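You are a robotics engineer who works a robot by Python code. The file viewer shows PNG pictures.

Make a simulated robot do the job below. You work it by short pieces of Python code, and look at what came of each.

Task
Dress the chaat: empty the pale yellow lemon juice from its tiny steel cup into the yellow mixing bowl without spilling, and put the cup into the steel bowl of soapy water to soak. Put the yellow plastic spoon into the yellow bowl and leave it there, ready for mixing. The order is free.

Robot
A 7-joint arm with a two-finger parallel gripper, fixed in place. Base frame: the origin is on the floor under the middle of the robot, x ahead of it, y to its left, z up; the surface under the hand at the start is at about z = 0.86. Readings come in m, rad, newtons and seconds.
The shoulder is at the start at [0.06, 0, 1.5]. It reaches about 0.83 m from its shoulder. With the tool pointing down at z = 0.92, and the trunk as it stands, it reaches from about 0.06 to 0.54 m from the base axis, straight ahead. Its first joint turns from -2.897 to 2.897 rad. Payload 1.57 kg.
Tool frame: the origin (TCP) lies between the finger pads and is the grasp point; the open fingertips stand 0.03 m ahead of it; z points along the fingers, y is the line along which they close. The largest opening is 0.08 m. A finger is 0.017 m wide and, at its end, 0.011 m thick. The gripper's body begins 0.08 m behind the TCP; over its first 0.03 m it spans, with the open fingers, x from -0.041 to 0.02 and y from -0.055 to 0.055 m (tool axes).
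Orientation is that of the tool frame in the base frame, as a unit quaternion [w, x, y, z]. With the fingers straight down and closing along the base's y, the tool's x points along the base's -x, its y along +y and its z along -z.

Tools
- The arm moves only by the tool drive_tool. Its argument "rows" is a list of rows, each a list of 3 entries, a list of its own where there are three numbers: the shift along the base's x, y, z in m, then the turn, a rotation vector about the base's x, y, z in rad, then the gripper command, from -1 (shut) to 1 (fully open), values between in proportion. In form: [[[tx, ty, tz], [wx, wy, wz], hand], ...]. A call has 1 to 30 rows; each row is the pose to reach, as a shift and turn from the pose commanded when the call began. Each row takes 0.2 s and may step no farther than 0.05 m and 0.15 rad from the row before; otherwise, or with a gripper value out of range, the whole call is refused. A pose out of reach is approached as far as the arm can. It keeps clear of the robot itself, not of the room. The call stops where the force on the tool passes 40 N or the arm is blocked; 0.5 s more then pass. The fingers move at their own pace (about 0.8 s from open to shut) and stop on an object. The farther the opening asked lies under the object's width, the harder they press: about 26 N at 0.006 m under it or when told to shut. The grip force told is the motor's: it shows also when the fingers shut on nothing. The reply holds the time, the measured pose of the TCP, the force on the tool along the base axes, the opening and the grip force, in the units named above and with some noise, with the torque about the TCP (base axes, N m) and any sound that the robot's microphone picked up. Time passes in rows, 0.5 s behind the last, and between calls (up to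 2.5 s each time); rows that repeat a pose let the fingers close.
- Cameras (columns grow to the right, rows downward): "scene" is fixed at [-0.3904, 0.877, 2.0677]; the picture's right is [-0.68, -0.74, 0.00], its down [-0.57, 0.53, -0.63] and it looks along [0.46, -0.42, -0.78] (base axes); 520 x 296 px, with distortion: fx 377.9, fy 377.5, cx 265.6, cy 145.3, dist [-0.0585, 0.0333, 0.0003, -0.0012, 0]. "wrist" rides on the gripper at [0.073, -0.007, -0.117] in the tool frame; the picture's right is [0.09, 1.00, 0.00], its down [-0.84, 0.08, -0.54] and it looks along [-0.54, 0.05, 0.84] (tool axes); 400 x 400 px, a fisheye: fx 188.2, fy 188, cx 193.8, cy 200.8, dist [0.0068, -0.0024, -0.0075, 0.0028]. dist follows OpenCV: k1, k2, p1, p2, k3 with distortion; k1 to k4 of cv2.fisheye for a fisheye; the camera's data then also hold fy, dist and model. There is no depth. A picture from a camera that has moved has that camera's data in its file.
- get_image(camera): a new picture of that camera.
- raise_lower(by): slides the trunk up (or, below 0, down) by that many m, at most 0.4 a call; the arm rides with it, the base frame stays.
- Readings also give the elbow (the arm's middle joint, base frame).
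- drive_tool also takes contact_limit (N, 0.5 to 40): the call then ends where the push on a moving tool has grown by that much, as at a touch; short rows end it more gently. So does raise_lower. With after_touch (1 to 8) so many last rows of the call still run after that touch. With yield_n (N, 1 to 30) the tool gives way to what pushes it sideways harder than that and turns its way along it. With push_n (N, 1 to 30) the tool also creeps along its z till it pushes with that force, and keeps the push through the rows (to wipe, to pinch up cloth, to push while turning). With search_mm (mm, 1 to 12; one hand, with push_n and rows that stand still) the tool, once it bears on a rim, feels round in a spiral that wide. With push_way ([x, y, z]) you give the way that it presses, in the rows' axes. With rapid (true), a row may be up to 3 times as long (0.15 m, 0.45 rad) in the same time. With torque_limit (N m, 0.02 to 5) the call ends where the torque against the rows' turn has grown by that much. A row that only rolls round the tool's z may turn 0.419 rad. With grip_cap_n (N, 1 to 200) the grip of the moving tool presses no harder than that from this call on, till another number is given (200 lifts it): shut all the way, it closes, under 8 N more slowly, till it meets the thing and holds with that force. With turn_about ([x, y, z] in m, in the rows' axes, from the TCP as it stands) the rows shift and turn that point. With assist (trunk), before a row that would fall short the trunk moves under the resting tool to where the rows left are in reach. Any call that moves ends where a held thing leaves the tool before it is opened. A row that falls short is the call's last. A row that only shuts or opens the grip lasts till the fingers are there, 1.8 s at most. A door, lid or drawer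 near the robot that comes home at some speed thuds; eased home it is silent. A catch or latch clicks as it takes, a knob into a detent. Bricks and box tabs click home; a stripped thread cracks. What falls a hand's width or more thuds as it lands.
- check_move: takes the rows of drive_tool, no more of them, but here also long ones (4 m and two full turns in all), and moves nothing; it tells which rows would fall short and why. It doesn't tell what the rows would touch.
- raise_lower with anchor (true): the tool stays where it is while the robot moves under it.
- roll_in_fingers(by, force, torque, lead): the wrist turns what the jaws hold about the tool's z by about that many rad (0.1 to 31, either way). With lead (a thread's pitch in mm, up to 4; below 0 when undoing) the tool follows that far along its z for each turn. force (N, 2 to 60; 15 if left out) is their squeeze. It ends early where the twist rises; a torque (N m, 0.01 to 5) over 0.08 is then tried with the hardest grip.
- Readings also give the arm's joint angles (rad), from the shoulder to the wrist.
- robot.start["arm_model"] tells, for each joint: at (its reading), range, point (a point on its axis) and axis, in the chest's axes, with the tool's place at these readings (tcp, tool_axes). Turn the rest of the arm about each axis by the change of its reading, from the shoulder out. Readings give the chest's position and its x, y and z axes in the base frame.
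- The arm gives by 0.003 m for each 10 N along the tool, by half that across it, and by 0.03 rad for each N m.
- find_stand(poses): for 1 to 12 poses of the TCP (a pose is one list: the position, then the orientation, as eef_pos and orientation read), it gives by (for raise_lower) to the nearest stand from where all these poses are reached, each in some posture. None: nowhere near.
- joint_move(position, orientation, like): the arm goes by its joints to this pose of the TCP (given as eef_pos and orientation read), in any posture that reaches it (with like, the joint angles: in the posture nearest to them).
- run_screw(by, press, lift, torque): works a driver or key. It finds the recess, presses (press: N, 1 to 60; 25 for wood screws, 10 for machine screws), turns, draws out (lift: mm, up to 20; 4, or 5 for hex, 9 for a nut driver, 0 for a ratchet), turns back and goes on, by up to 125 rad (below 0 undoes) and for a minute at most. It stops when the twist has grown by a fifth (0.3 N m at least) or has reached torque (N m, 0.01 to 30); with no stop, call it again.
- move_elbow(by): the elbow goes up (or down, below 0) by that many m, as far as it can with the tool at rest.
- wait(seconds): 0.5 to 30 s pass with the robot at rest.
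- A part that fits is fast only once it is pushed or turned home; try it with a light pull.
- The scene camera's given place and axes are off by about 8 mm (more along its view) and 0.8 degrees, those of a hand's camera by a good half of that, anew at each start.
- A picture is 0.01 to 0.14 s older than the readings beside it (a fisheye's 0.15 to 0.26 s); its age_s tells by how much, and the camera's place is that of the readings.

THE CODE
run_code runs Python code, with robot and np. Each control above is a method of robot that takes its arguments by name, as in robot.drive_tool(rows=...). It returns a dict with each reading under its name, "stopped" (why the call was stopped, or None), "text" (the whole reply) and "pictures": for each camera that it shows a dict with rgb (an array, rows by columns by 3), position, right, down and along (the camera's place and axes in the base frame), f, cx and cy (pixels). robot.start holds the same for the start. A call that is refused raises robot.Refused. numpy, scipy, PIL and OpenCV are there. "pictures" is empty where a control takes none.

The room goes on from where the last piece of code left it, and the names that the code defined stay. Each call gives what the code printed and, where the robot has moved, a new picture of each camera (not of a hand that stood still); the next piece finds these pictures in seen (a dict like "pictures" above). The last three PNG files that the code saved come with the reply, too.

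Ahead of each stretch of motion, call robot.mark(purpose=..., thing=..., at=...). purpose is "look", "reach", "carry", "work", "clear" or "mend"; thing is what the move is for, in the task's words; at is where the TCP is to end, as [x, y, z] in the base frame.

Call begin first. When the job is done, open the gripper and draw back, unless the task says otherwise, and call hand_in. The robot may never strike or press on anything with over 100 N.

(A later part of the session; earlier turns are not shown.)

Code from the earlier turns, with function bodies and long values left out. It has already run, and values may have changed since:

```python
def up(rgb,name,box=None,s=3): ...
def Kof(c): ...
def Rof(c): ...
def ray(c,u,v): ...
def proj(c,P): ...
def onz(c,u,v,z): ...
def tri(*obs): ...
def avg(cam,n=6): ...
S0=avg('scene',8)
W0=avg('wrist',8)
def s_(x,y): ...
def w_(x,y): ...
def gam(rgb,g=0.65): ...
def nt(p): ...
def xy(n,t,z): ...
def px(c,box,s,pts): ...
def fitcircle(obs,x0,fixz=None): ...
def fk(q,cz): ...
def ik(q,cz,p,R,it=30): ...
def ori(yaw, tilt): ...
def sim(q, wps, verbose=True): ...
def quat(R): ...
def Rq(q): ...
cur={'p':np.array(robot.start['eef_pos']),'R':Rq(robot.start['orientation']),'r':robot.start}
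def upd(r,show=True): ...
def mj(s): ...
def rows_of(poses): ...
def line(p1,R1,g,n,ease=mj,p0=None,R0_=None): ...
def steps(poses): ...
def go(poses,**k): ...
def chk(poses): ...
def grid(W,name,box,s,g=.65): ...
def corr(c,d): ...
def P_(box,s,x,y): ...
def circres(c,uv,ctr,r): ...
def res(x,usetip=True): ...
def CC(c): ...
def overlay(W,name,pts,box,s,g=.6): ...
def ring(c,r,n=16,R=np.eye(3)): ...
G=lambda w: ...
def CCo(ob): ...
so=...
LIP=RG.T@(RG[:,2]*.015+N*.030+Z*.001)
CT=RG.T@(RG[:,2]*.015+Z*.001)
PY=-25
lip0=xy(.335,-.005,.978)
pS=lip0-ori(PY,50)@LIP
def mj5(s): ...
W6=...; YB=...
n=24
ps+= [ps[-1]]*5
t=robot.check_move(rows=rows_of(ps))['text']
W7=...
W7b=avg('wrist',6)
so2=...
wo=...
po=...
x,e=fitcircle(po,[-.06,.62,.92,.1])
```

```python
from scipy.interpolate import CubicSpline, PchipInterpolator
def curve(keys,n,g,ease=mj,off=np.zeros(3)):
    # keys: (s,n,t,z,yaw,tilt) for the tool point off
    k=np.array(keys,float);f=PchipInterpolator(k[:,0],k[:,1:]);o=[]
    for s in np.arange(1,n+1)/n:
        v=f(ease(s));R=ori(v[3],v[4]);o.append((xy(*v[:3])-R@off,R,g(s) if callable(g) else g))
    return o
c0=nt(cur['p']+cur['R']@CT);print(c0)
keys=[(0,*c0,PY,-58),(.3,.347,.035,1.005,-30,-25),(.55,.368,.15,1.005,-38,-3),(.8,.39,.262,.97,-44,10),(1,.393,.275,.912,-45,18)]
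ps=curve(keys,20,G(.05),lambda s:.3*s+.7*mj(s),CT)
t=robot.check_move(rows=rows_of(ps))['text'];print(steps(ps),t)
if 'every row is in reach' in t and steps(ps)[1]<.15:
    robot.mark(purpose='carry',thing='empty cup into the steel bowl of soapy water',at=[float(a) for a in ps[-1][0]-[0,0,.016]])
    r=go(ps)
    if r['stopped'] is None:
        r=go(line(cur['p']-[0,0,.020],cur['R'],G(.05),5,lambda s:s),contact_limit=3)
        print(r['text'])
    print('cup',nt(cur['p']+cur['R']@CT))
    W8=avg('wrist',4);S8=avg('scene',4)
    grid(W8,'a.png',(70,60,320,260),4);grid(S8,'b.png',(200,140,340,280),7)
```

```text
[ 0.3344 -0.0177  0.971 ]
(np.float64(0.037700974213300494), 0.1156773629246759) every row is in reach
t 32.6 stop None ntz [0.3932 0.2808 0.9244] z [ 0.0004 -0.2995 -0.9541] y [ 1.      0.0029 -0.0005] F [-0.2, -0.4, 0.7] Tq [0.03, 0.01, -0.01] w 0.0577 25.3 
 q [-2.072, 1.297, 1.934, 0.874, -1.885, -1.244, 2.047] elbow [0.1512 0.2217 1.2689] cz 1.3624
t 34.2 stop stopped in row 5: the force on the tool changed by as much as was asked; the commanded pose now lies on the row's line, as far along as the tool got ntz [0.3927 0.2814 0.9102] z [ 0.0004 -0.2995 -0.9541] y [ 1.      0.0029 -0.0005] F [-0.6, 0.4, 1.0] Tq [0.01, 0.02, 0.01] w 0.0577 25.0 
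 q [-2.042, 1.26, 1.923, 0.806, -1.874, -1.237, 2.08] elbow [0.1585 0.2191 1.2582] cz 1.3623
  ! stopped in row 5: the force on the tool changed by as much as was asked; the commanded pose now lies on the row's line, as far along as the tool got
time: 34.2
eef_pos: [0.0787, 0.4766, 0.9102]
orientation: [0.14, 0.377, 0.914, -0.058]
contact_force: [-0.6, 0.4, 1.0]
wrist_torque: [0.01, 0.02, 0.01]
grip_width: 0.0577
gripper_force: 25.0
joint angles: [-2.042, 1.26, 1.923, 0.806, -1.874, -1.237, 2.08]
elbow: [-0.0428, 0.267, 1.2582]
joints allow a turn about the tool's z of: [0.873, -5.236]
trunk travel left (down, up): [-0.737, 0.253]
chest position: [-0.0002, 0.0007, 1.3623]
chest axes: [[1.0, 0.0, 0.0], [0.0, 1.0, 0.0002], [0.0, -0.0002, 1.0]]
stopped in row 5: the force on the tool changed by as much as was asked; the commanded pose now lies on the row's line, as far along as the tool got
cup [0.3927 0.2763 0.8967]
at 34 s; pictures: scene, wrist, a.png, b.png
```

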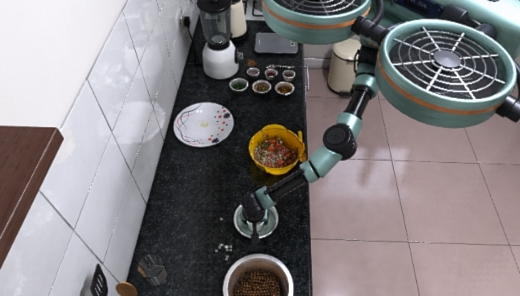

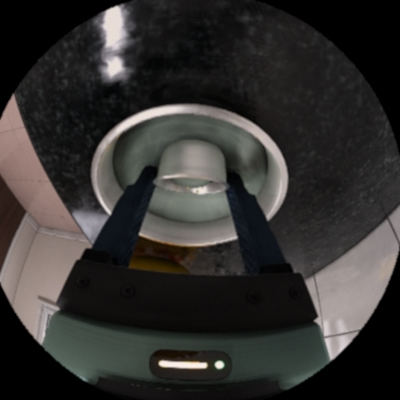

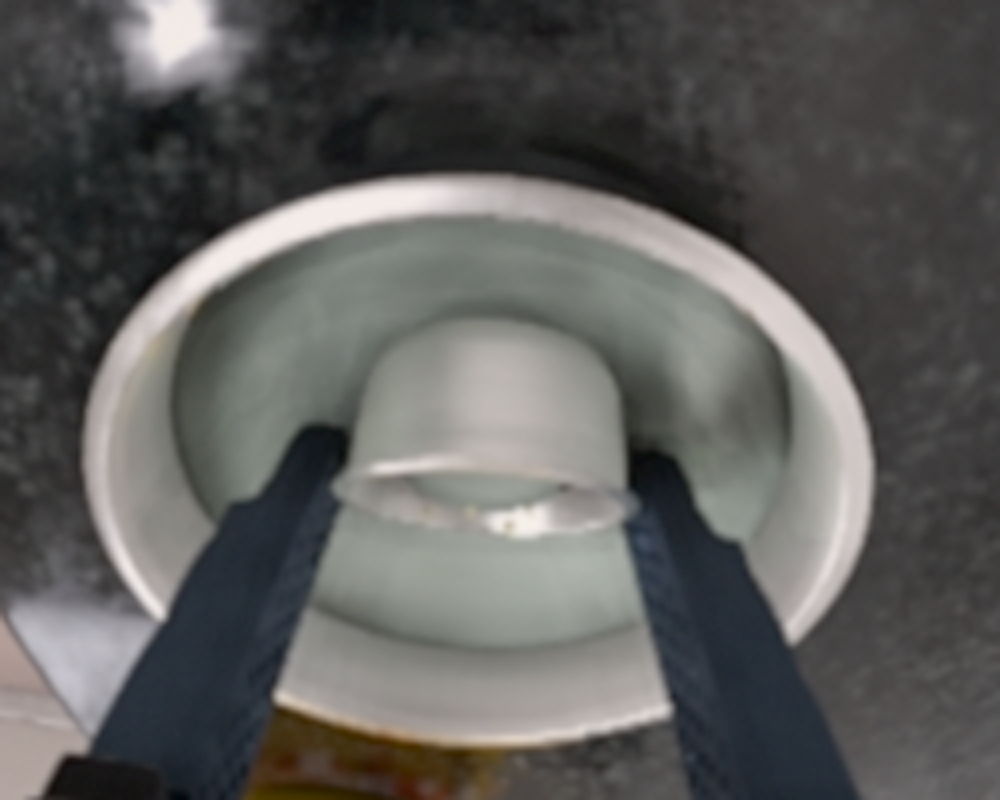

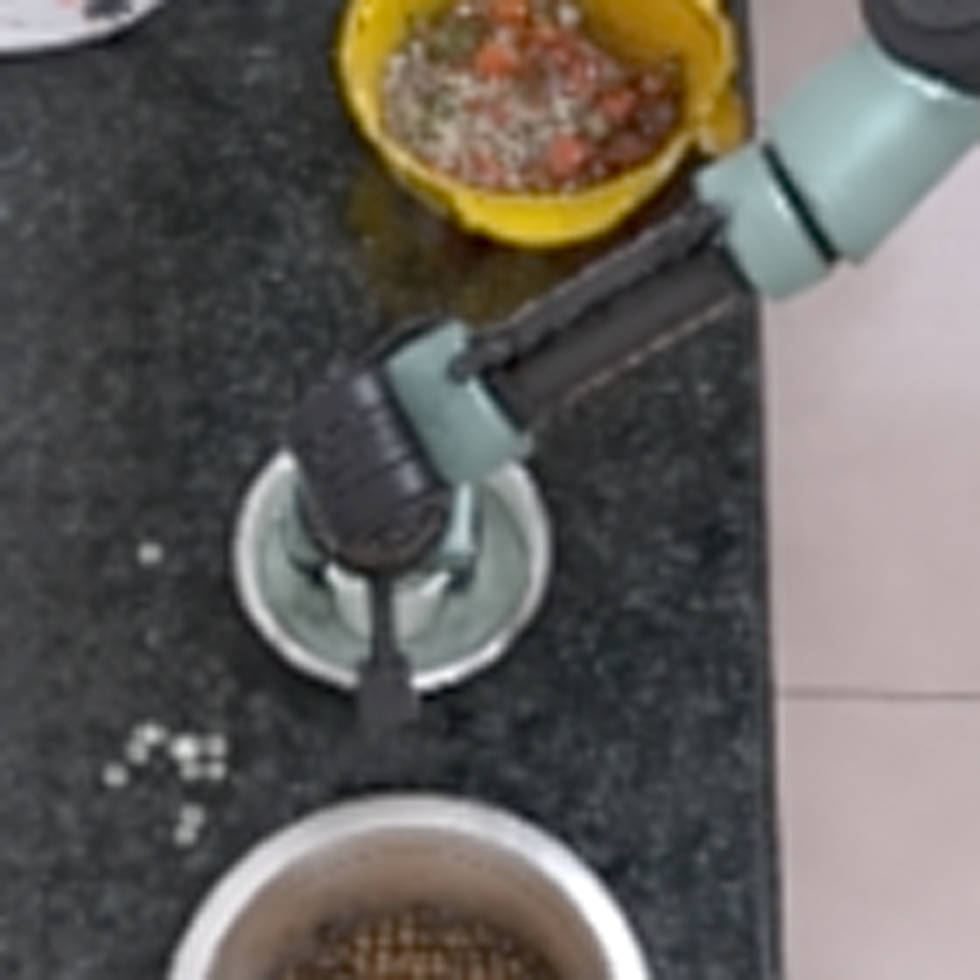

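```python
for z in (.862,.868):
    print(z,'S',[nt(onz(*p,z)) for p in CCo(px(S0,(235,110),12,[(780,250),(790,350),(820,570),(820,635)]))])
    print(z,'W0',[nt(onz(*p,z)) for p in CCo(px(W0,(140,0),7,[(125,515),(113,505),(140,526),(240,400),(330,325)]))])
    print(z,'W6',[nt(onz(*p,z)) for p in CCo(px(W6,(0,0),3,[(293,212),(305,255),(270,250),(340,250)]))])
print('edge',[nt(onz(*p,.86)) for p in CCo([w_(250,430),w_(400,255),w_(640,55),s_(742,400),s_(750,700)])])
c0=nt(cur['p'])
def gfun(s): return G(.074-(.074-.036)*mj(np.clip((s-.35)/.5,0,1)))
keys=[(0,*c0,-45,18),(.2,.388,.28,.985,-45,13),(.4,.345,.17,1.015,-45,6),(.6,.285,.01,1.015,-45,2),(.82,.24,-.115,1.0,-45,0),(1,.23,-.138,.945,-45,0)]
psO=[(cur['p'],cur['R'],G(w)) for w in (.064,.074,.074)]
psT=curve(keys,22,gfun,lambda s:.35*s+.65*mj(s))
chk(psO+psT)
sim(np.array(cur['r']['joint angles']),[('k',xy(*k[1:4]),k[4],k[5],1.362) for k in keys]+[('g',xy(.23,-.138,.891),-45,0,1.362),('out',xy(.20,-.16,.90),-45,0,1.362),('up',xy(.195,-.16,1.0),-45,5,1.362),('over',xy(.33,-.11,1.02),-45,15,1.362),('in',xy(.33,-.11,.97),-45,20,1.362)])
```

```text
0.862 S [array([ 0.2305, -0.1648,  0.862 ]), array([ 0.228 , -0.1187,  0.862 ]), array([ 0.22  , -0.0231,  0.862 ]), array([0.2207, 0.0039, 0.862 ])]
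0.862 W0 [array([ 0.2325, -0.1687,  0.862 ]), array([ 0.2264, -0.1693,  0.862 ]), array([ 0.2397, -0.1676,  0.862 ]), array([ 0.2271, -0.1088,  0.862 ]), array([ 0.2253, -0.0654,  0.862 ])]
0.862 W6 [array([ 0.2185, -0.0051,  0.862 ]), array([ 0.2229, -0.0301,  0.862 ]), array([ 0.2079, -0.0294,  0.862 ]), array([ 0.2373, -0.0239,  0.862 ])]
0.868 S [array([ 0.2311, -0.1595,  0.868 ]), array([ 0.2285, -0.1137,  0.868 ]), array([ 0.2206, -0.0185,  0.868 ]), array([0.2213, 0.0084, 0.868 ])]
0.868 W0 [array([ 0.2338, -0.1683,  0.868 ]), array([ 0.2277, -0.1689,  0.868 ]), array([ 0.2409, -0.1673,  0.868 ]), array([ 0.2284, -0.1092,  0.868 ]), array([ 0.2266, -0.0662,  0.868 ])]
0.868 W6 [array([0.2207, 0.0014, 0.868 ]), array([ 0.2249, -0.0225,  0.868 ]), array([ 0.2106, -0.0218,  0.868 ]), array([ 0.2388, -0.0166,  0.868 ])]
edge [array([ 0.2066, -0.4711,  0.86  ]), array([ 0.2084, -0.2358,  0.86  ]), array([0.2004, 0.0412, 0.86  ]), array([ 0.2008, -0.3546,  0.86  ]), array([0.2055, 0.0604, 0.86  ])]
(np.float64(0.05434412151582724), 0.037543305472861006) every row is in reach
  k        [-2.18  1.45  1.94  1.18 -1.83 -1.24  1.86] elbow [0.12 0.24 1.32] err 0.000 margin 0.63 ez 1.26
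  k        [-2.32  1.64  2.01  1.88 -1.61 -1.1   1.27] elbow [0.08 0.26 1.37] err 0.000 margin 0.53 ez 1.32
  k        [-2.15  1.62  2.09  2.38 -1.23 -1.16  0.5 ] elbow [0.13 0.25 1.36] err 0.000 margin 0.18 ez 1.36
  k        [-1.74  1.38  2.12  2.48 -1.01 -1.41 -0.06] elbow [0.23 0.18 1.29] err 0.000 margin 0.08 ez 1.29
  k        [-1.64  1.25  2.25  2.36 -0.85 -1.37 -0.12] elbow [0.24 0.15 1.25] err 0.000 margin 0.09 ez 1.25
  g        [-1.63  1.17  2.36  2.21 -0.74 -1.27 -0.1 ] elbow [0.24 0.14 1.22] err 0.000 margin 0.20 ez 1.22
  out      [-1.58  1.11  2.37  2.27 -0.69 -1.37 -0.2 ] elbow [0.24 0.13 1.21] err 0.000 margin 0.20 ez 1.21
  up       [-1.67  1.24  2.17  2.57 -0.87 -1.47 -0.22] elbow [0.24 0.16 1.25] err 0.003 margin 0.00 ez 1.21
  over     [-1.91  1.39  1.94  2.25 -1.3  -1.17  0.41] elbow [0.19 0.21 1.3 ] err 0.000 margin 0.01 ez 1.25
  in       [-1.97  1.29  2.06  2.15 -1.24 -1.03  0.55] elbow [0.17 0.21 1.27] err 0.000 margin 0.32 ez 1.27
at 34 s; pictures: scene, wrist
```

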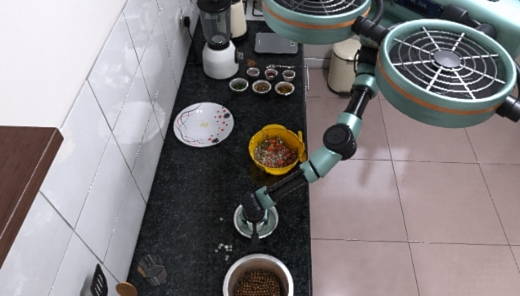

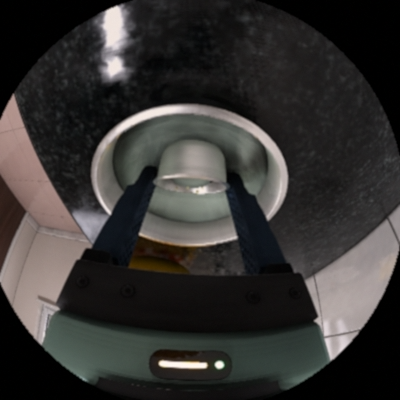

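```python
robot.mark(purpose='clear',thing='cup in the steel bowl of soapy water',at=[float(a) for a in cur['p']+[0,0,.08]])
go([(cur['p'],cur['R'],G(w)) for w in (.060,.066,.074)])
upd(robot.raise_lower(by=0.08))
W9=avg('wrist',4);S9=avg('scene',4)
grid(W9,'a.png',(90,40,300,220),5);grid(S9,'b.png',(200,140,340,280),7)
```

```text
t 35.2 stop None ntz [0.3926 0.282  0.9102] z [-0.001  -0.3039 -0.9527] y [ 1.     -0.0041  0.0003] F [0.4, -0.5, 0.5] Tq [0.0, 0.0, -0.03] w 0.0743 0.2 
 q [-2.037, 1.257, 1.918, 0.791, -1.878, -1.246, 2.094] elbow [0.1583 0.2198 1.258 ] cz 1.3624
t 36.8 stop None ntz [0.3932 0.2821 0.9898] z [-0.001  -0.3039 -0.9527] y [ 1.     -0.0041  0.0003] F [0.0, 0.2, -0.5] Tq [0.01, 0.01, 0.02] w 0.0743 0.0 
 q [-2.04, 1.257, 1.915, 0.796, -1.873, -1.248, 2.093] elbow [0.1592 0.2167 1.337 ] cz 1.4411
at 37 s; pictures: scene, wrist, a.png, b.png
```

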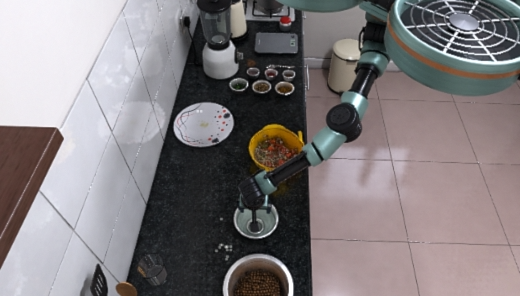

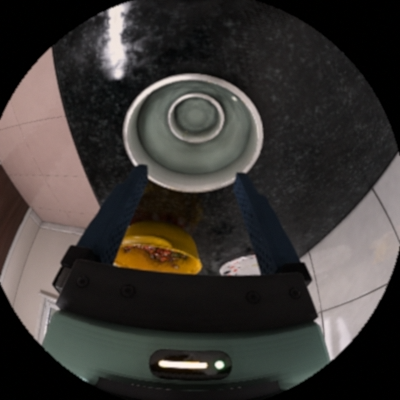

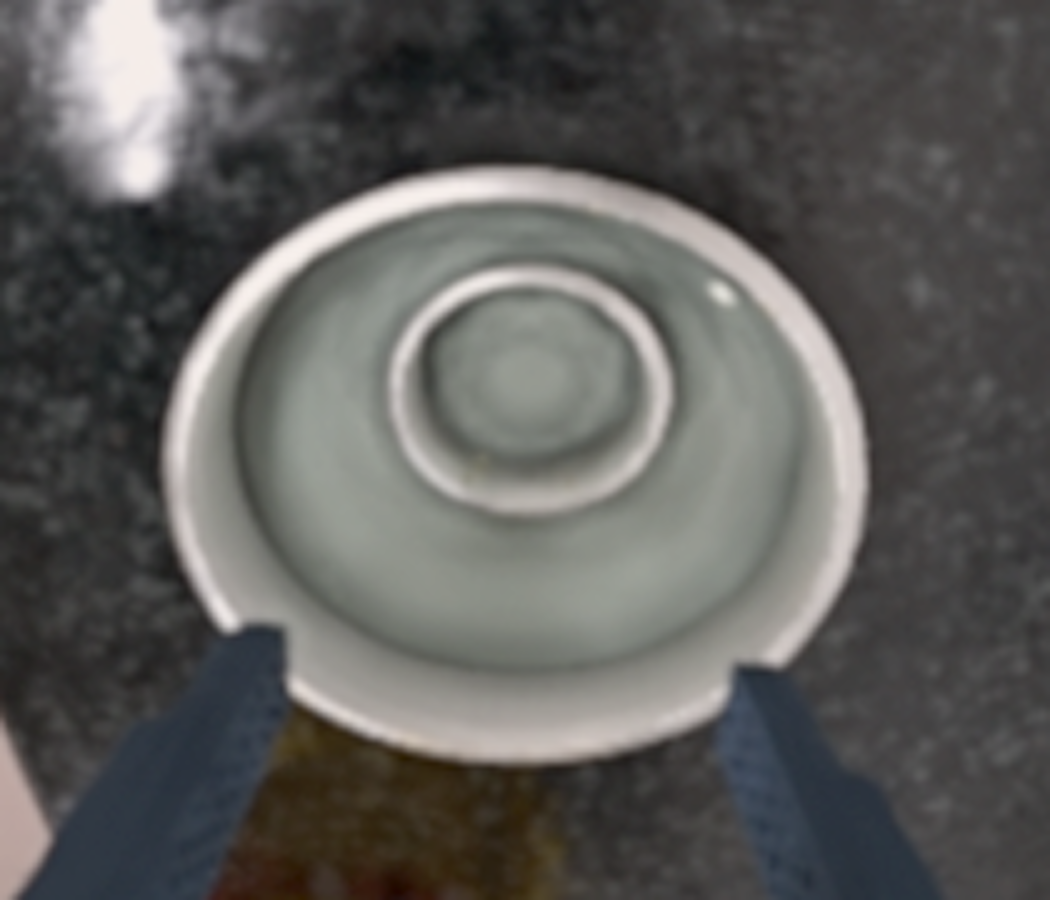

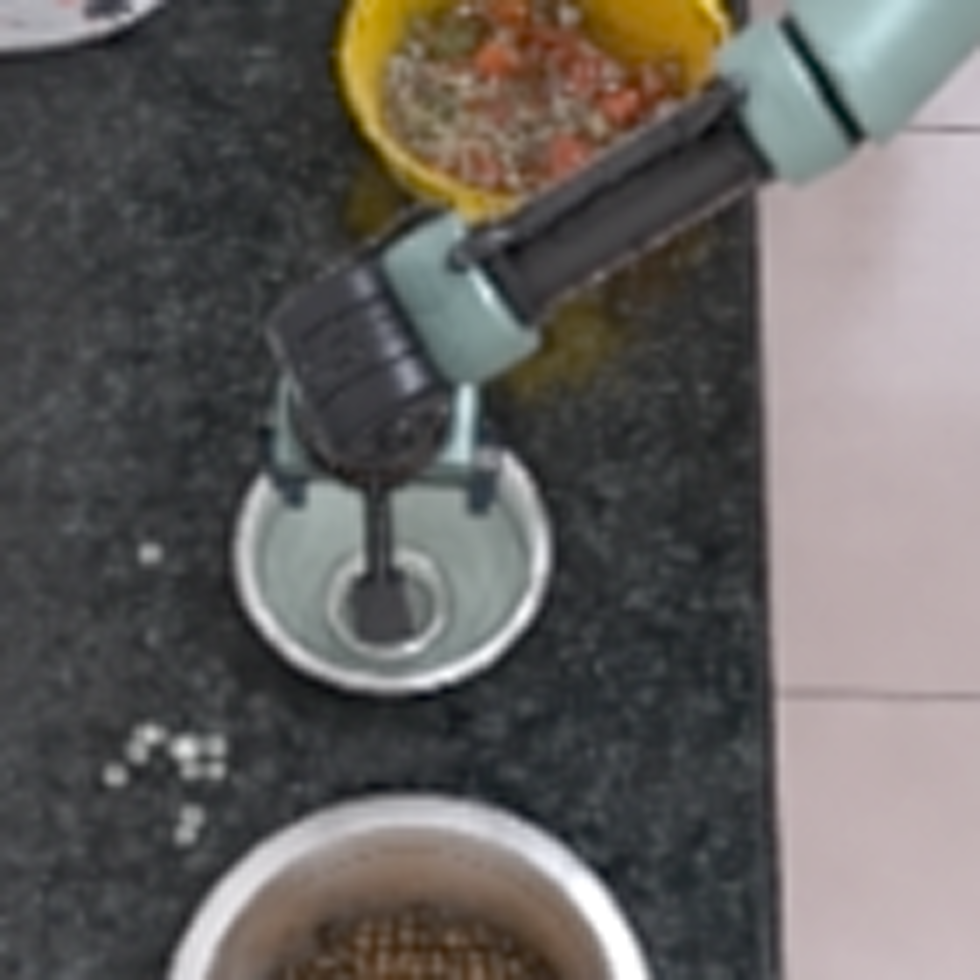

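```python
c0=nt(cur['p'])
def gfun(s): return G(.074-(.074-.034)*mj(np.clip((s-.1)/.5,0,1)))
keys=[(0,*c0,-45,18),(.25,.345,.17,1.012,-44,10),(.55,.28,.005,1.015,-43,4),(.82,.238,-.115,.995,-41,0),(1,.230,-.138,.94,-41,0)]
ps=curve(keys,18,gfun,lambda s:.2*s+.8*mj(s))
t=robot.check_move(rows=rows_of(ps))['text'];print(steps(ps),t)
if 'every row is in reach' in t and steps(ps)[0]<.05:
    robot.mark(purpose='reach',thing='yellow plastic spoon',at=[float(a) for a in xy(.23,-.138,.891)])
    go(ps)
    W10=avg('wrist',6)
    overlay(W10,'a.png',[xy(.2325,-.168,.863),xy(.2285,-.11,.866),xy(.2207,.003,.869),xy(.23,-.138,.86)],(100,0,340,240),5,.7)
```

```text
(np.float64(0.047061127969864364), 0.031819295212567975) every row is in reach
t 41.0 stop None ntz [ 0.2289 -0.1392  0.9409] z [ 0.001   0.0027 -1.    ] y [0.9971 0.0767 0.0012] F [0.0, 0.0, -0.9] Tq [0.02, -0.04, 0.02] w 0.034 0.1 
 q [-1.792, 0.972, 2.377, 2.115, -0.625, -1.353, 0.01] elbow [0.1877 0.1444 1.255 ] cz 1.4422
at 41 s; pictures: scene, wrist, a.png
```

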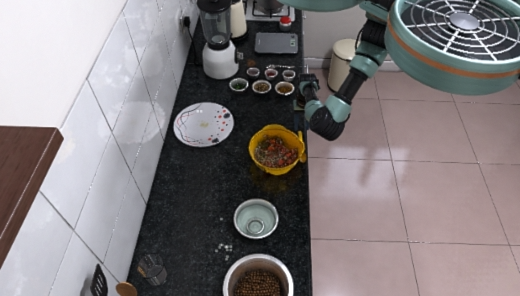

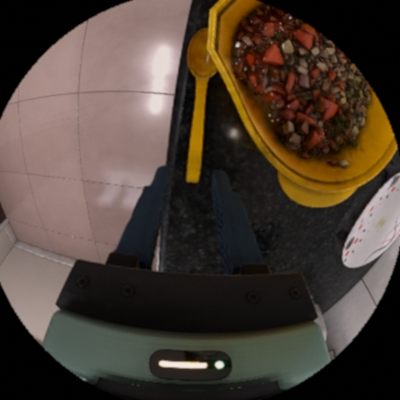

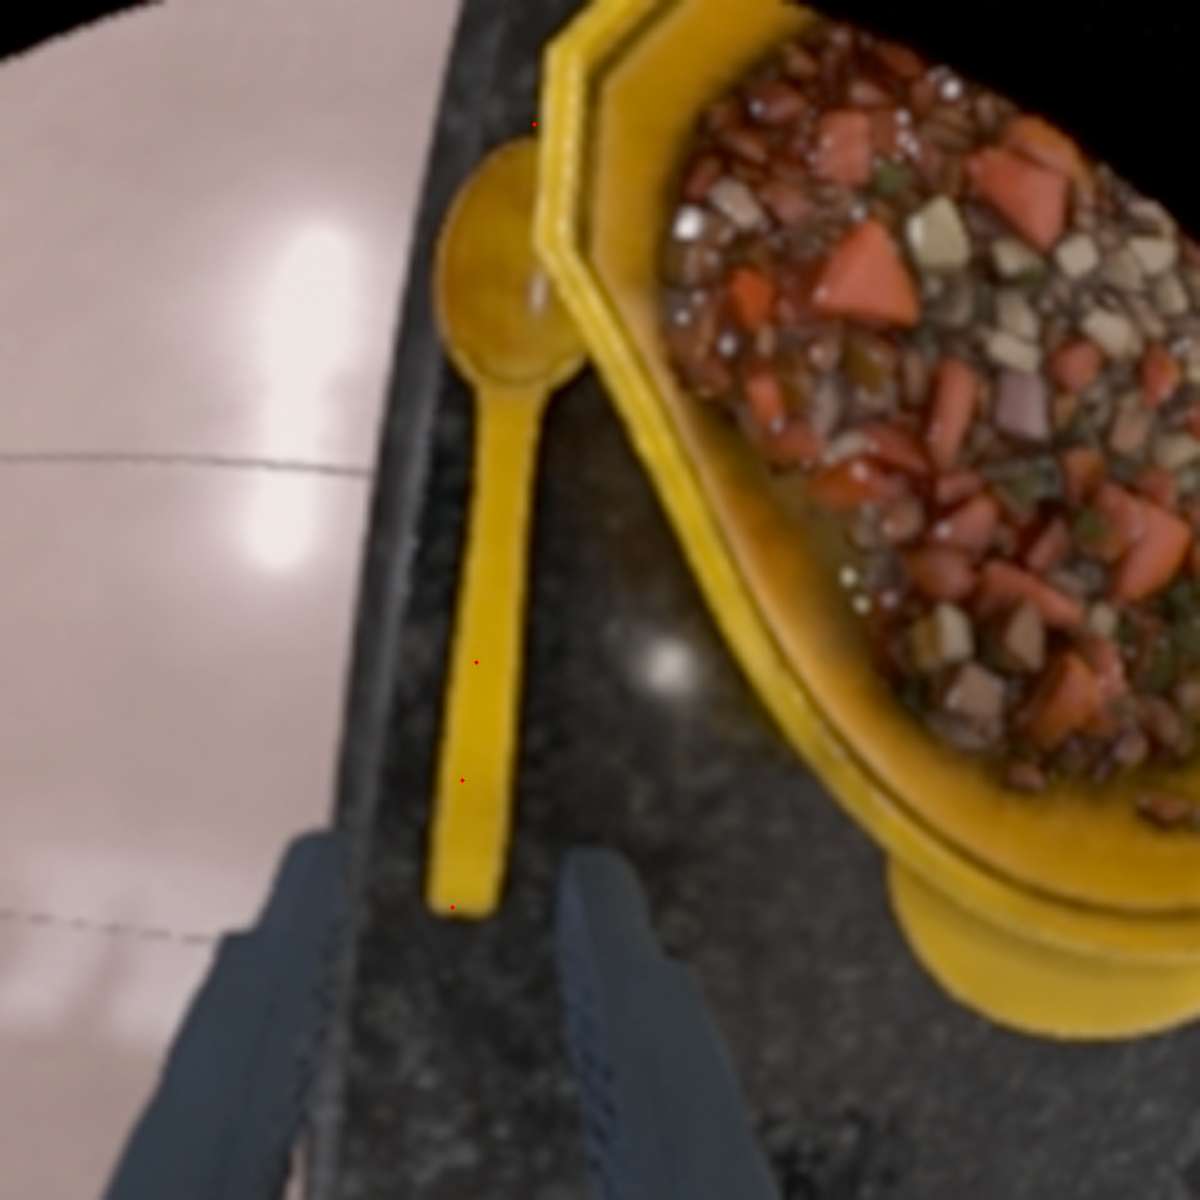

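```python
a=lambda pts:CCo(px(W10,(100,0),5,pts))
for z in (.863,.868):
    print(z,[nt(onz(*p,z)) for p in a([(463,915),(473,780),(484,660),(498,520),(511,400),(535,138),(436,270),(428,905),(498,910)])])
print('end',tri(*a([(463,915)]),*CCo(px(W0,(140,0),7,[(125,517)])),*CCo(px(S0,(235,110),12,[(780,250)]))))
print('tip',[ (nt(p),e) for p,e in [tri(*a([(535,138)]),*CCo(px(W6,(0,0),3,[(293,212)])))]])
w7=lambda pts:CCo(px(W7,(0,0),3,pts));w0=lambda pts:CCo(px(W0,(140,0),7,pts))
for nme,ob in [('spout1',a([(537,250)])+w7([(257,545)])),('spout2',a([(547,48)])+w7([(298,480)])),('tomato',a([(865,280)])+w0([(540,345)])),('onion',a([(938,233)])+w0([(595,345)])+w7([(480,595)])),('purple',a([(1020,403)])+w7([(507,676)])+w0([(578,440)])),('tomato2',a([(1150,545)])+w7([(575,752)])+w0([(610,540)])),('tomato3',a([(1075,365)])+w7([(545,655)])),('tomato4',a([(1160,378)])+w7([(598,660)]))]:
    p,e=tri(*ob);print(nme,nt(p),e)
print('rim',[nt(onz(*p,.937)) for p in a([(537,250),(600,370),(700,590),(800,755),(890,850),(1020,930),(1150,960)])])
print('ear',[nt(onz(*p,.931)) for p in a([(890,880),(960,1000),(1080,1040),(1190,1020)])])
```

```text
0.863 [array([ 0.2353, -0.1696,  0.863 ]), array([ 0.2322, -0.1367,  0.863 ]), array([ 0.2301, -0.11  ,  0.863 ]), array([ 0.228 , -0.0804,  0.863 ]), array([ 0.2263, -0.0555,  0.863 ]), array([0.2214, 0.0022, 0.863 ]), array([ 0.2076, -0.0306,  0.863 ]), array([ 0.2269, -0.1684,  0.863 ]), array([ 0.2431, -0.167 ,  0.863 ])]
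0.868 [array([ 0.2349, -0.1671,  0.868 ]), array([ 0.2319, -0.135 ,  0.868 ]), array([ 0.2299, -0.109 ,  0.868 ]), array([ 0.2278, -0.0802,  0.868 ]), array([ 0.2262, -0.0559,  0.868 ]), array([0.2214, 0.0003, 0.868 ]), array([ 0.208 , -0.0317,  0.868 ]), array([ 0.2267, -0.1659,  0.868 ]), array([ 0.2425, -0.1646,  0.868 ])]
end (array([0.2845, 0.0447, 0.8592]), [0.0033, 0.0002, 0.0031])
tip [(array([0.221 , 0.0007, 0.8674]), [0.0005, 0.0005])]
spout1 [ 0.2242 -0.0408  0.9382] [0.001, 0.001]
spout2 [ 0.2206 -0.0102  0.9366] [0.0012, 0.0012]
tomato [ 0.2816 -0.0192  0.8903] [0.0002, 0.0002]
onion [ 0.2934 -0.004   0.89  ] [0.0005, 0.001, 0.0008]
purple [ 0.3182 -0.0306  0.8875] [0.0009, 0.001, 0.0014]
tomato2 [ 0.3541 -0.0472  0.8921] [0.0011, 0.002, 0.0016]
tomato3 [ 0.3292 -0.0165  0.8874] [0.0001, 0.0001]
tomato4 [ 0.3495 -0.01    0.8889] [0.0001, 0.0001]
rim [array([ 0.2242, -0.0415,  0.937 ]), array([ 0.2343, -0.0557,  0.937 ]), array([ 0.2522, -0.0809,  0.937 ]), array([ 0.2717, -0.0998,  0.937 ]), array([ 0.2903, -0.1106,  0.937 ]), array([ 0.3195, -0.1187,  0.937 ]), array([ 0.3517, -0.1184,  0.937 ])]
ear [array([ 0.2957, -0.1174,  0.931 ]), array([ 0.3184, -0.1363,  0.931 ]), array([ 0.3505, -0.1401,  0.931 ]), array([ 0.3783, -0.1312,  0.931 ])]
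at 41 s; pictures: none, as the robot has not moved
```

```python
SY=-40.5;pg=xy(.232,-.138,.8875)
robot.mark(purpose='reach',thing='yellow plastic spoon',at=[float(a) for a in pg+[0,0,.003]])
ps=line(xy(.232,-.138,.899),ori(SY,0),G(.034),4,lambda s:s)
ps+=line(pg,ori(SY,0),G(.034),5,lambda s:s,ps[-1][0],ps[-1][1])
r=go(ps,contact_limit=3)
W11=avg('wrist',6);grid(W11,'a.png',(130,90,260,220),8,.7)
```

```text
t 44.3 stop stopped in row 9: the force on the tool changed by as much as was asked; the commanded pose now lies on the row's line, as far along as the tool got ntz [ 0.2327 -0.1372  0.8911] z [ 0.001   0.0027 -1.    ] y [0.9971 0.0767 0.0012] F [0.2, 0.1, -1.2] Tq [-0.02, -0.01, -0.02] w 0.034 0.0 
 q [-1.765, 0.915, 2.426, 1.936, -0.583, -1.223, 0.042] elbow [0.1822 0.1322 1.2421] cz 1.4421
  ! stopped in row 9: the force on the tool changed by as much as was asked; the commanded pose now lies on the row's line, as far along as the tool got
at 44 s; pictures: scene, wrist, a.png
```

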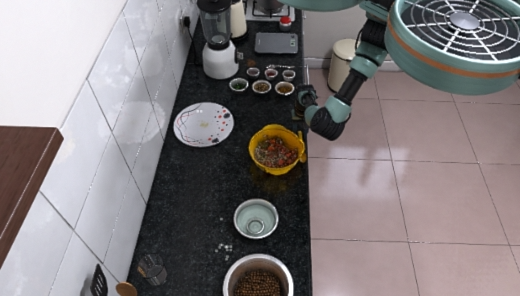

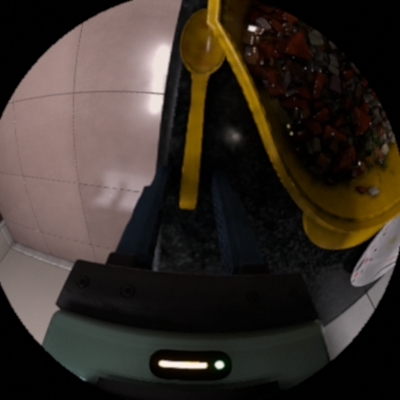

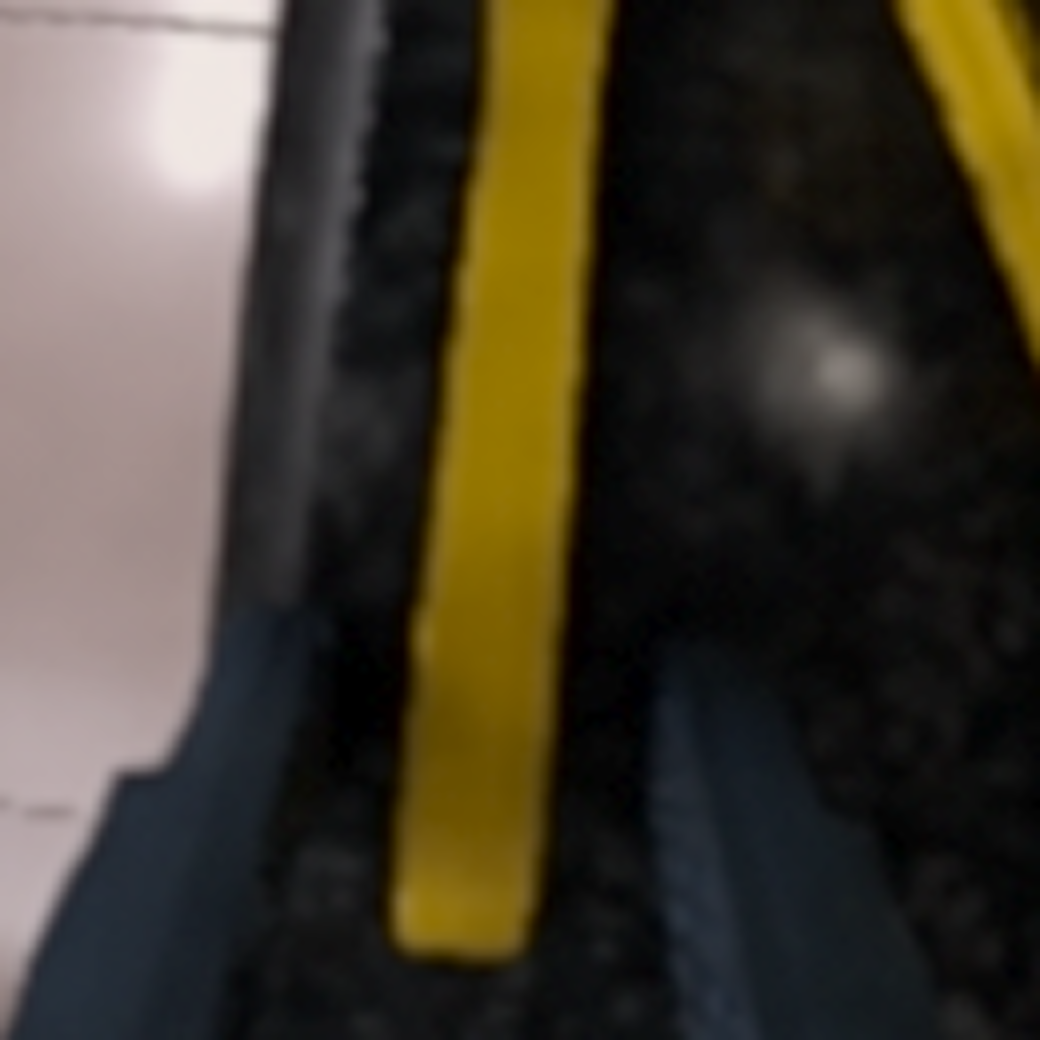

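```python
r=go([(cur['p'],cur['R'],G(w)) for w in (.024,.016,.010,.006,.006)])
pG=cur['p'].copy();RS=cur['R'].copy()
if .008<r['grip_width']<.018:
    p1=pG+xy(-.032,-.022,.036)
    robot.mark(purpose='carry',thing='yellow plastic spoon',at=[float(a) for a in p1])
    c0=nt(pG);c1=nt(p1)
    go(curve([(0,*c0,SY,0),(.35,c0[0]-.008,c0[1]-.006,c0[2]+.014,SY,0),(1,*c1,SY,0)],6,G(.006)))
W12=avg('wrist',6);grid(W12,'a.png',(110,0,330,230),5,.6)
```

```text
t 46.2 stop None ntz [ 0.2327 -0.1371  0.8911] z [ 0.0027 -0.001  -1.    ] y [0.9971 0.0767 0.0026] F [0.0, 0.3, -0.2] Tq [0.0, 0.02, 0.01] w 0.0132 25.6 
 q [-1.768, 0.916, 2.429, 1.937, -0.583, -1.218, 0.042] elbow [0.1799 0.1362 1.2423] cz 1.4422
t 47.8 stop None ntz [ 0.2007 -0.1592  0.9261] z [-0.0036 -0.0017 -1.    ] y [ 0.997   0.0767 -0.0038] F [-0.4, -0.5, 0.2] Tq [-0.02, 0.01, 0.0] w 0.0132 25.9 
 q [-1.754, 0.908, 2.438, 2.1, -0.553, -1.36, -0.072] elbow [0.1841 0.1297 1.2398] cz 1.4422
at 48 s; pictures: scene, wrist, a.png
```

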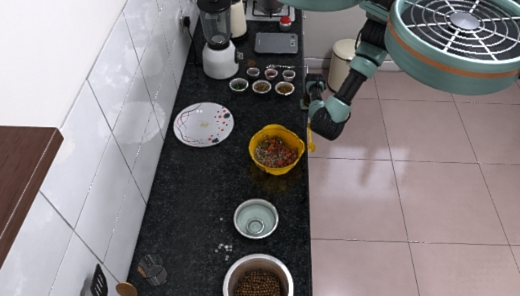

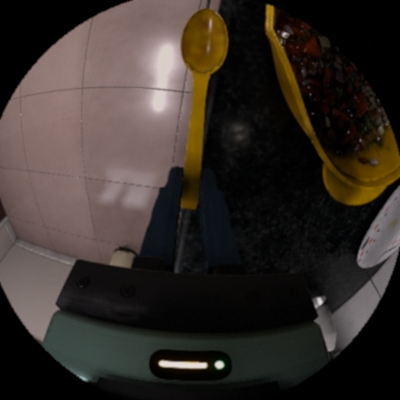

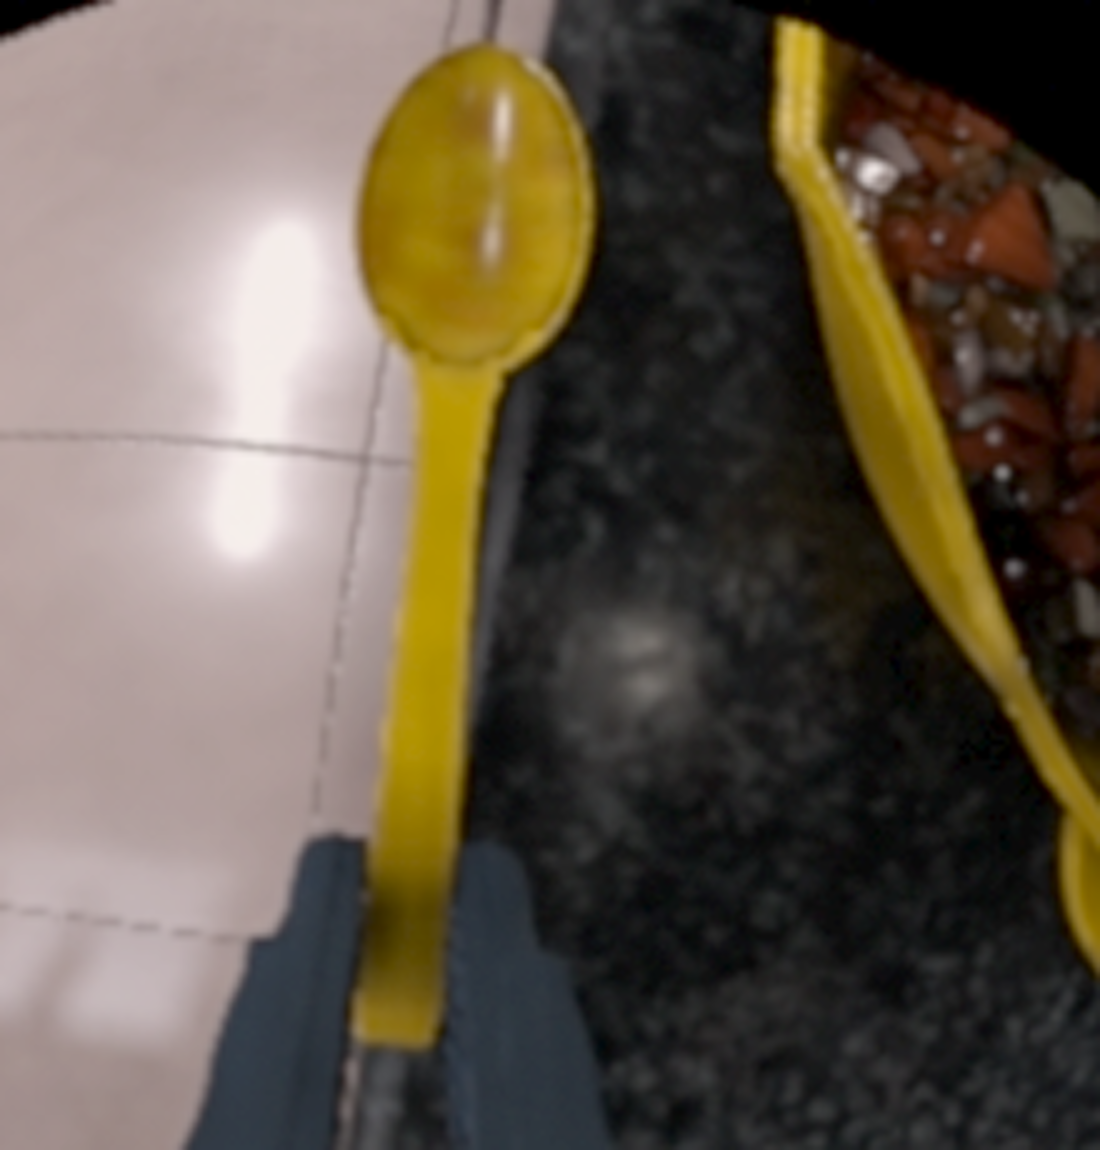

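```python
FT=np.array([0,0,.031])
c0=nt(cur['p']+cur['R']@FT);print(c0)
keys=[(0,*c0,SY,0),(.3,.207,-.152,.958,SY,0),(.55,.265,-.132,.977,SY,3),(.8,.325,-.117,.968,SY,15),(1,.338,-.112,.947,SY,24)]
ps=curve(keys,16,G(.006),lambda s:.2*s+.8*mj(s),FT)
for p,R,g in ps: print(nt(p+R@FT),nt(p+R@np.array([.12,0,.031])))
t=robot.check_move(rows=rows_of(ps))['text'];print(steps(ps),t)
if 'every row is in reach' in t:
    robot.mark(purpose='carry',thing='yellow plastic spoon into the yellow bowl',at=[float(a) for a in ps[-1][0]-[0,0,.007]])
    r=go(ps)
    if r['stopped'] is None:
        r=go(line(cur['p']-[0,0,.007],cur['R'],G(.006),3,lambda s:s),contact_limit=2.5)
    print('F',nt(cur['p']+cur['R']@FT))
    W13=avg('wrist',6);S13=avg('scene',4);grid(W13,'a.png',(50,0,350,260),4,.6);grid(S13,'b.png',(225,95,325,195),10)
```

```text
[ 0.2006 -0.1592  0.8951]
[ 0.2007 -0.1592  0.9011] [ 0.1913 -0.0395  0.9011]
[ 0.2009 -0.1588  0.9113] [ 0.1915 -0.0392  0.9113]
[ 0.2016 -0.158   0.9242] [ 0.1922 -0.0383  0.9242]
[ 0.2029 -0.1563  0.9382] [ 0.1935 -0.0367  0.9382]
[ 0.2051 -0.1539  0.9512] [ 0.1957 -0.0343  0.9512]
[ 0.2093 -0.1507  0.9611] [ 0.1998 -0.031   0.961 ]
[ 0.2266 -0.1441  0.9699] [ 0.2171 -0.0245  0.9683]
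[ 0.2517 -0.136   0.9759] [ 0.2423 -0.0164  0.9716]
[ 0.2745 -0.1294  0.9767] [ 0.2651 -0.0101  0.9683]
[ 0.2984 -0.1236  0.9743] [ 0.2891 -0.0052  0.9577]
[ 0.3178 -0.119   0.9706] [ 0.3086 -0.0022  0.9445]
[ 0.3275 -0.1161  0.9664] [ 0.3184 -0.0012  0.933 ]
[ 0.3332 -0.1142  0.9607] [ 0.3243 -0.0011  0.9216]
[ 0.3365 -0.1129  0.9548] [ 0.3277 -0.0015  0.911 ]
[ 0.3378 -0.1123  0.9499] [ 0.3291 -0.0022  0.9029]
[ 0.338 -0.112  0.947] [ 0.3294 -0.0027  0.8982]
(np.float64(0.027304009617132564), 0.07945251485092952) every row is in reach
t 51.3 stop None ntz [ 0.3364 -0.1001  0.9735] z [ 0.0326 -0.4029 -0.9147] y [0.9969 0.0781 0.0012] F [-0.5, -0.5, 0.5] Tq [-0.01, -0.01, 0.01] w 0.0132 25.4 
 q [-2.075, 1.086, 2.164, 1.937, -1.154, -0.935, 0.712] elbow [0.1382 0.199  1.286 ] cz 1.442
t 52.3 stop None ntz [ 0.3379 -0.0993  0.9684] z [ 0.0318 -0.4013 -0.9154] y [0.997  0.0779 0.0005] F [0.3, 0.3, -0.2] Tq [0.03, -0.01, 0.02] w 0.0132 25.9 
 q [-2.072, 1.077, 2.173, 1.916, -1.152, -0.925, 0.724] elbow [0.1392 0.1976 1.2866] cz 1.442
F [ 0.3388 -0.1117  0.94  ]
at 55 s; pictures: scene, wrist, a.png, b.png
```

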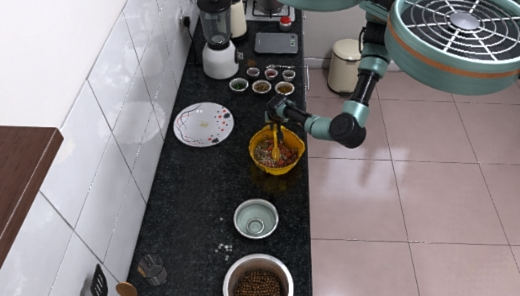

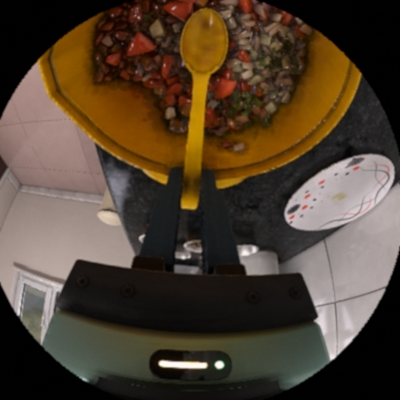

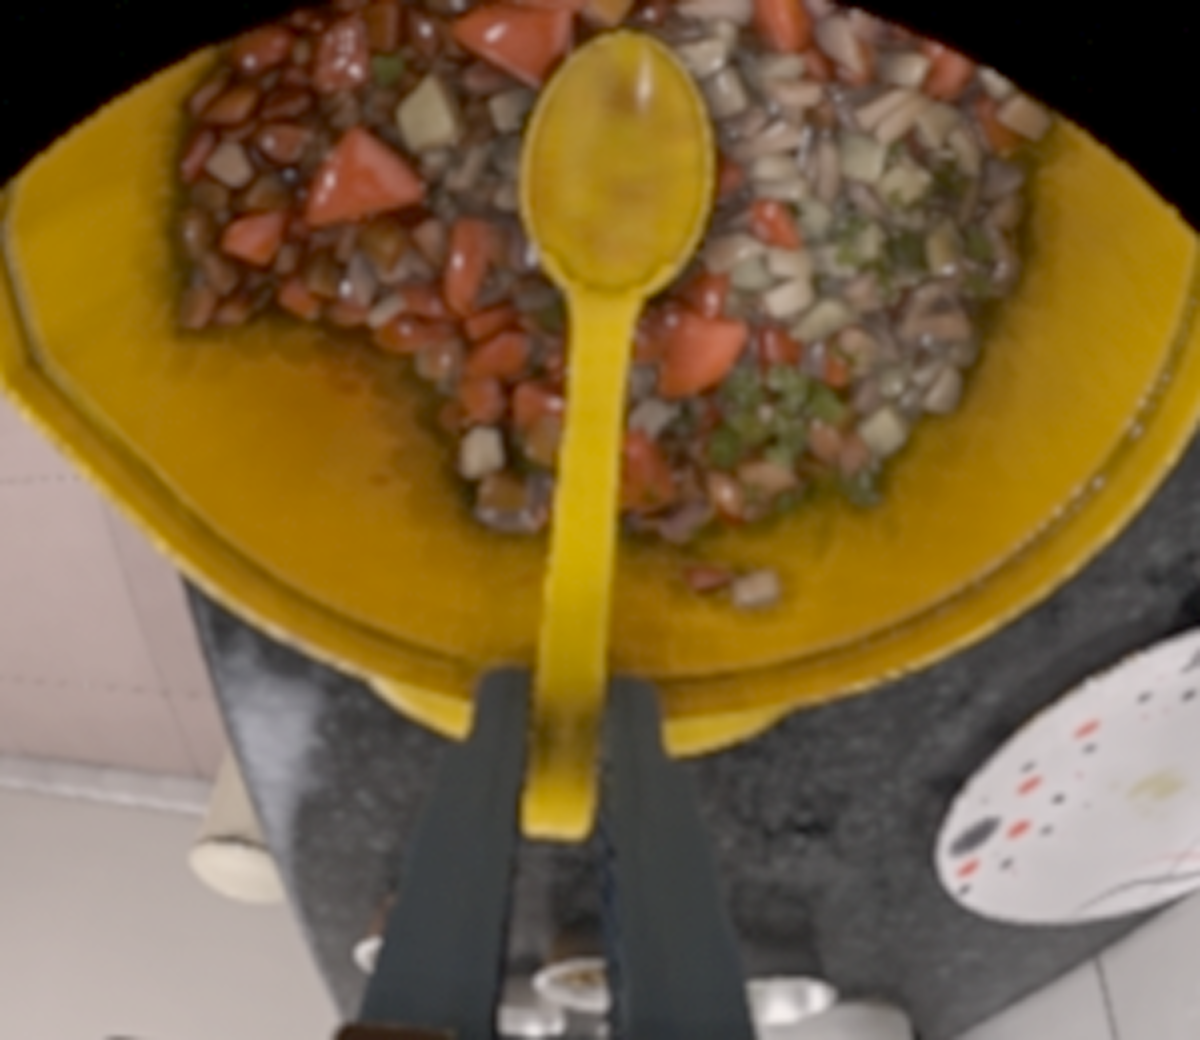

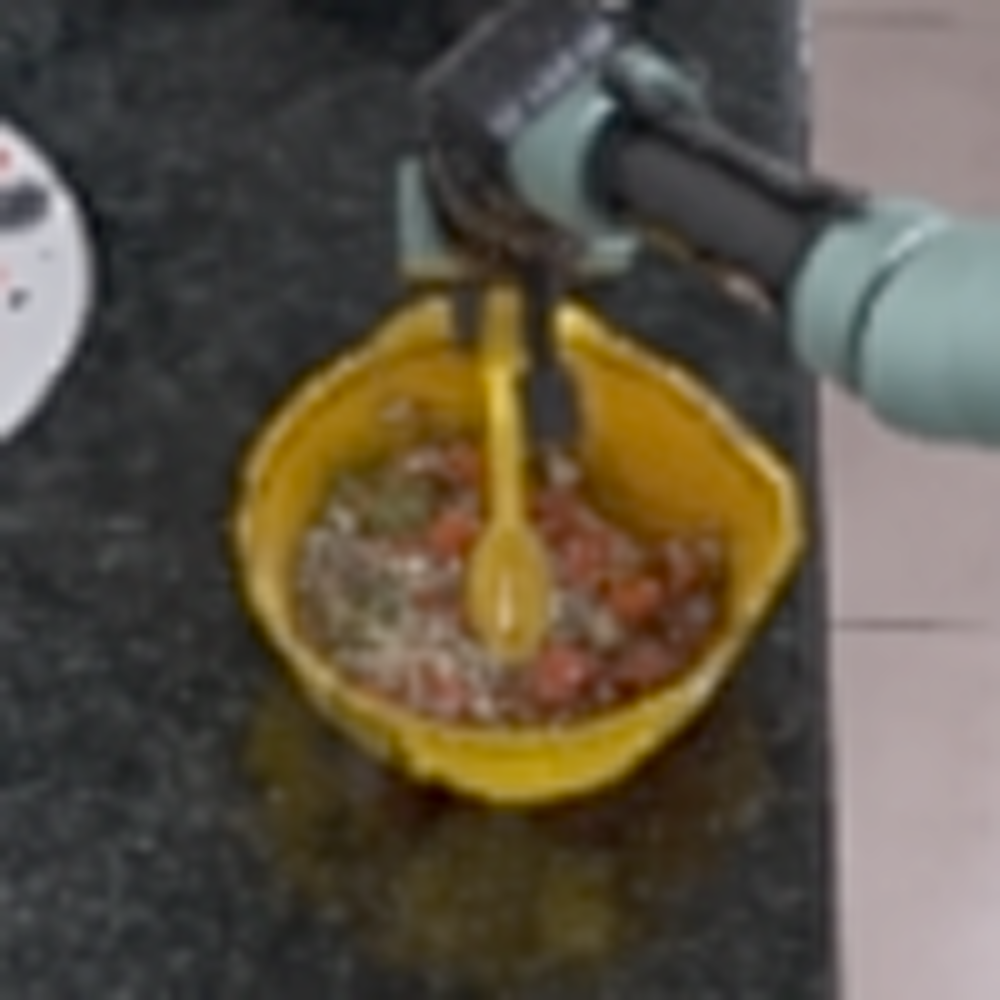

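```python
c0=nt(cur['p']);p1=xy(.345,-.125,1.12)
ps=[(cur['p'],cur['R'],G(w)) for w in (.014,.022,.034)]
ps+=curve([(0,*c0,SY,24),(.35,c0[0],c0[1]+.004,c0[2]+.055,SY,20),(1,*nt(p1),SY,0)],10,lambda s:G(min(.08,.034+.046*s/.6)))
t=robot.check_move(rows=rows_of(ps))['text'];print(steps(ps),t)
if 'every row is in reach' in t:
    robot.mark(purpose='clear',thing='yellow plastic spoon in the yellow bowl',at=[float(a) for a in p1])
    go(ps)
    W14=avg('wrist',6);S14=avg('scene',6);grid(W14,'a.png',(60,0,340,240),4,.7)
    A=np.hstack([gam(S0['rgb'])[40:296,140:320],gam(S14['rgb'])[40:296,140:320]]);up(A,'b.png',None,4)
```

```text
(np.float64(0.02285893683243431), 0.07835757363145077) every row is in reach
t 61.4 stop None ntz [ 0.344  -0.1244  1.1198] z [ 0.0052 -0.0064 -1.    ] y [0.9965 0.083  0.0046] F [0.1, 0.1, 0.4] Tq [0.01, 0.02, -0.01] w 0.0801 0.1 
 q [-1.665, 1.346, 1.799, 2.199, -1.25, -1.517, 0.134] elbow [0.2505 0.1633 1.3683] cz 1.442
at 62 s; pictures: scene, wrist, a.png, b.png
```

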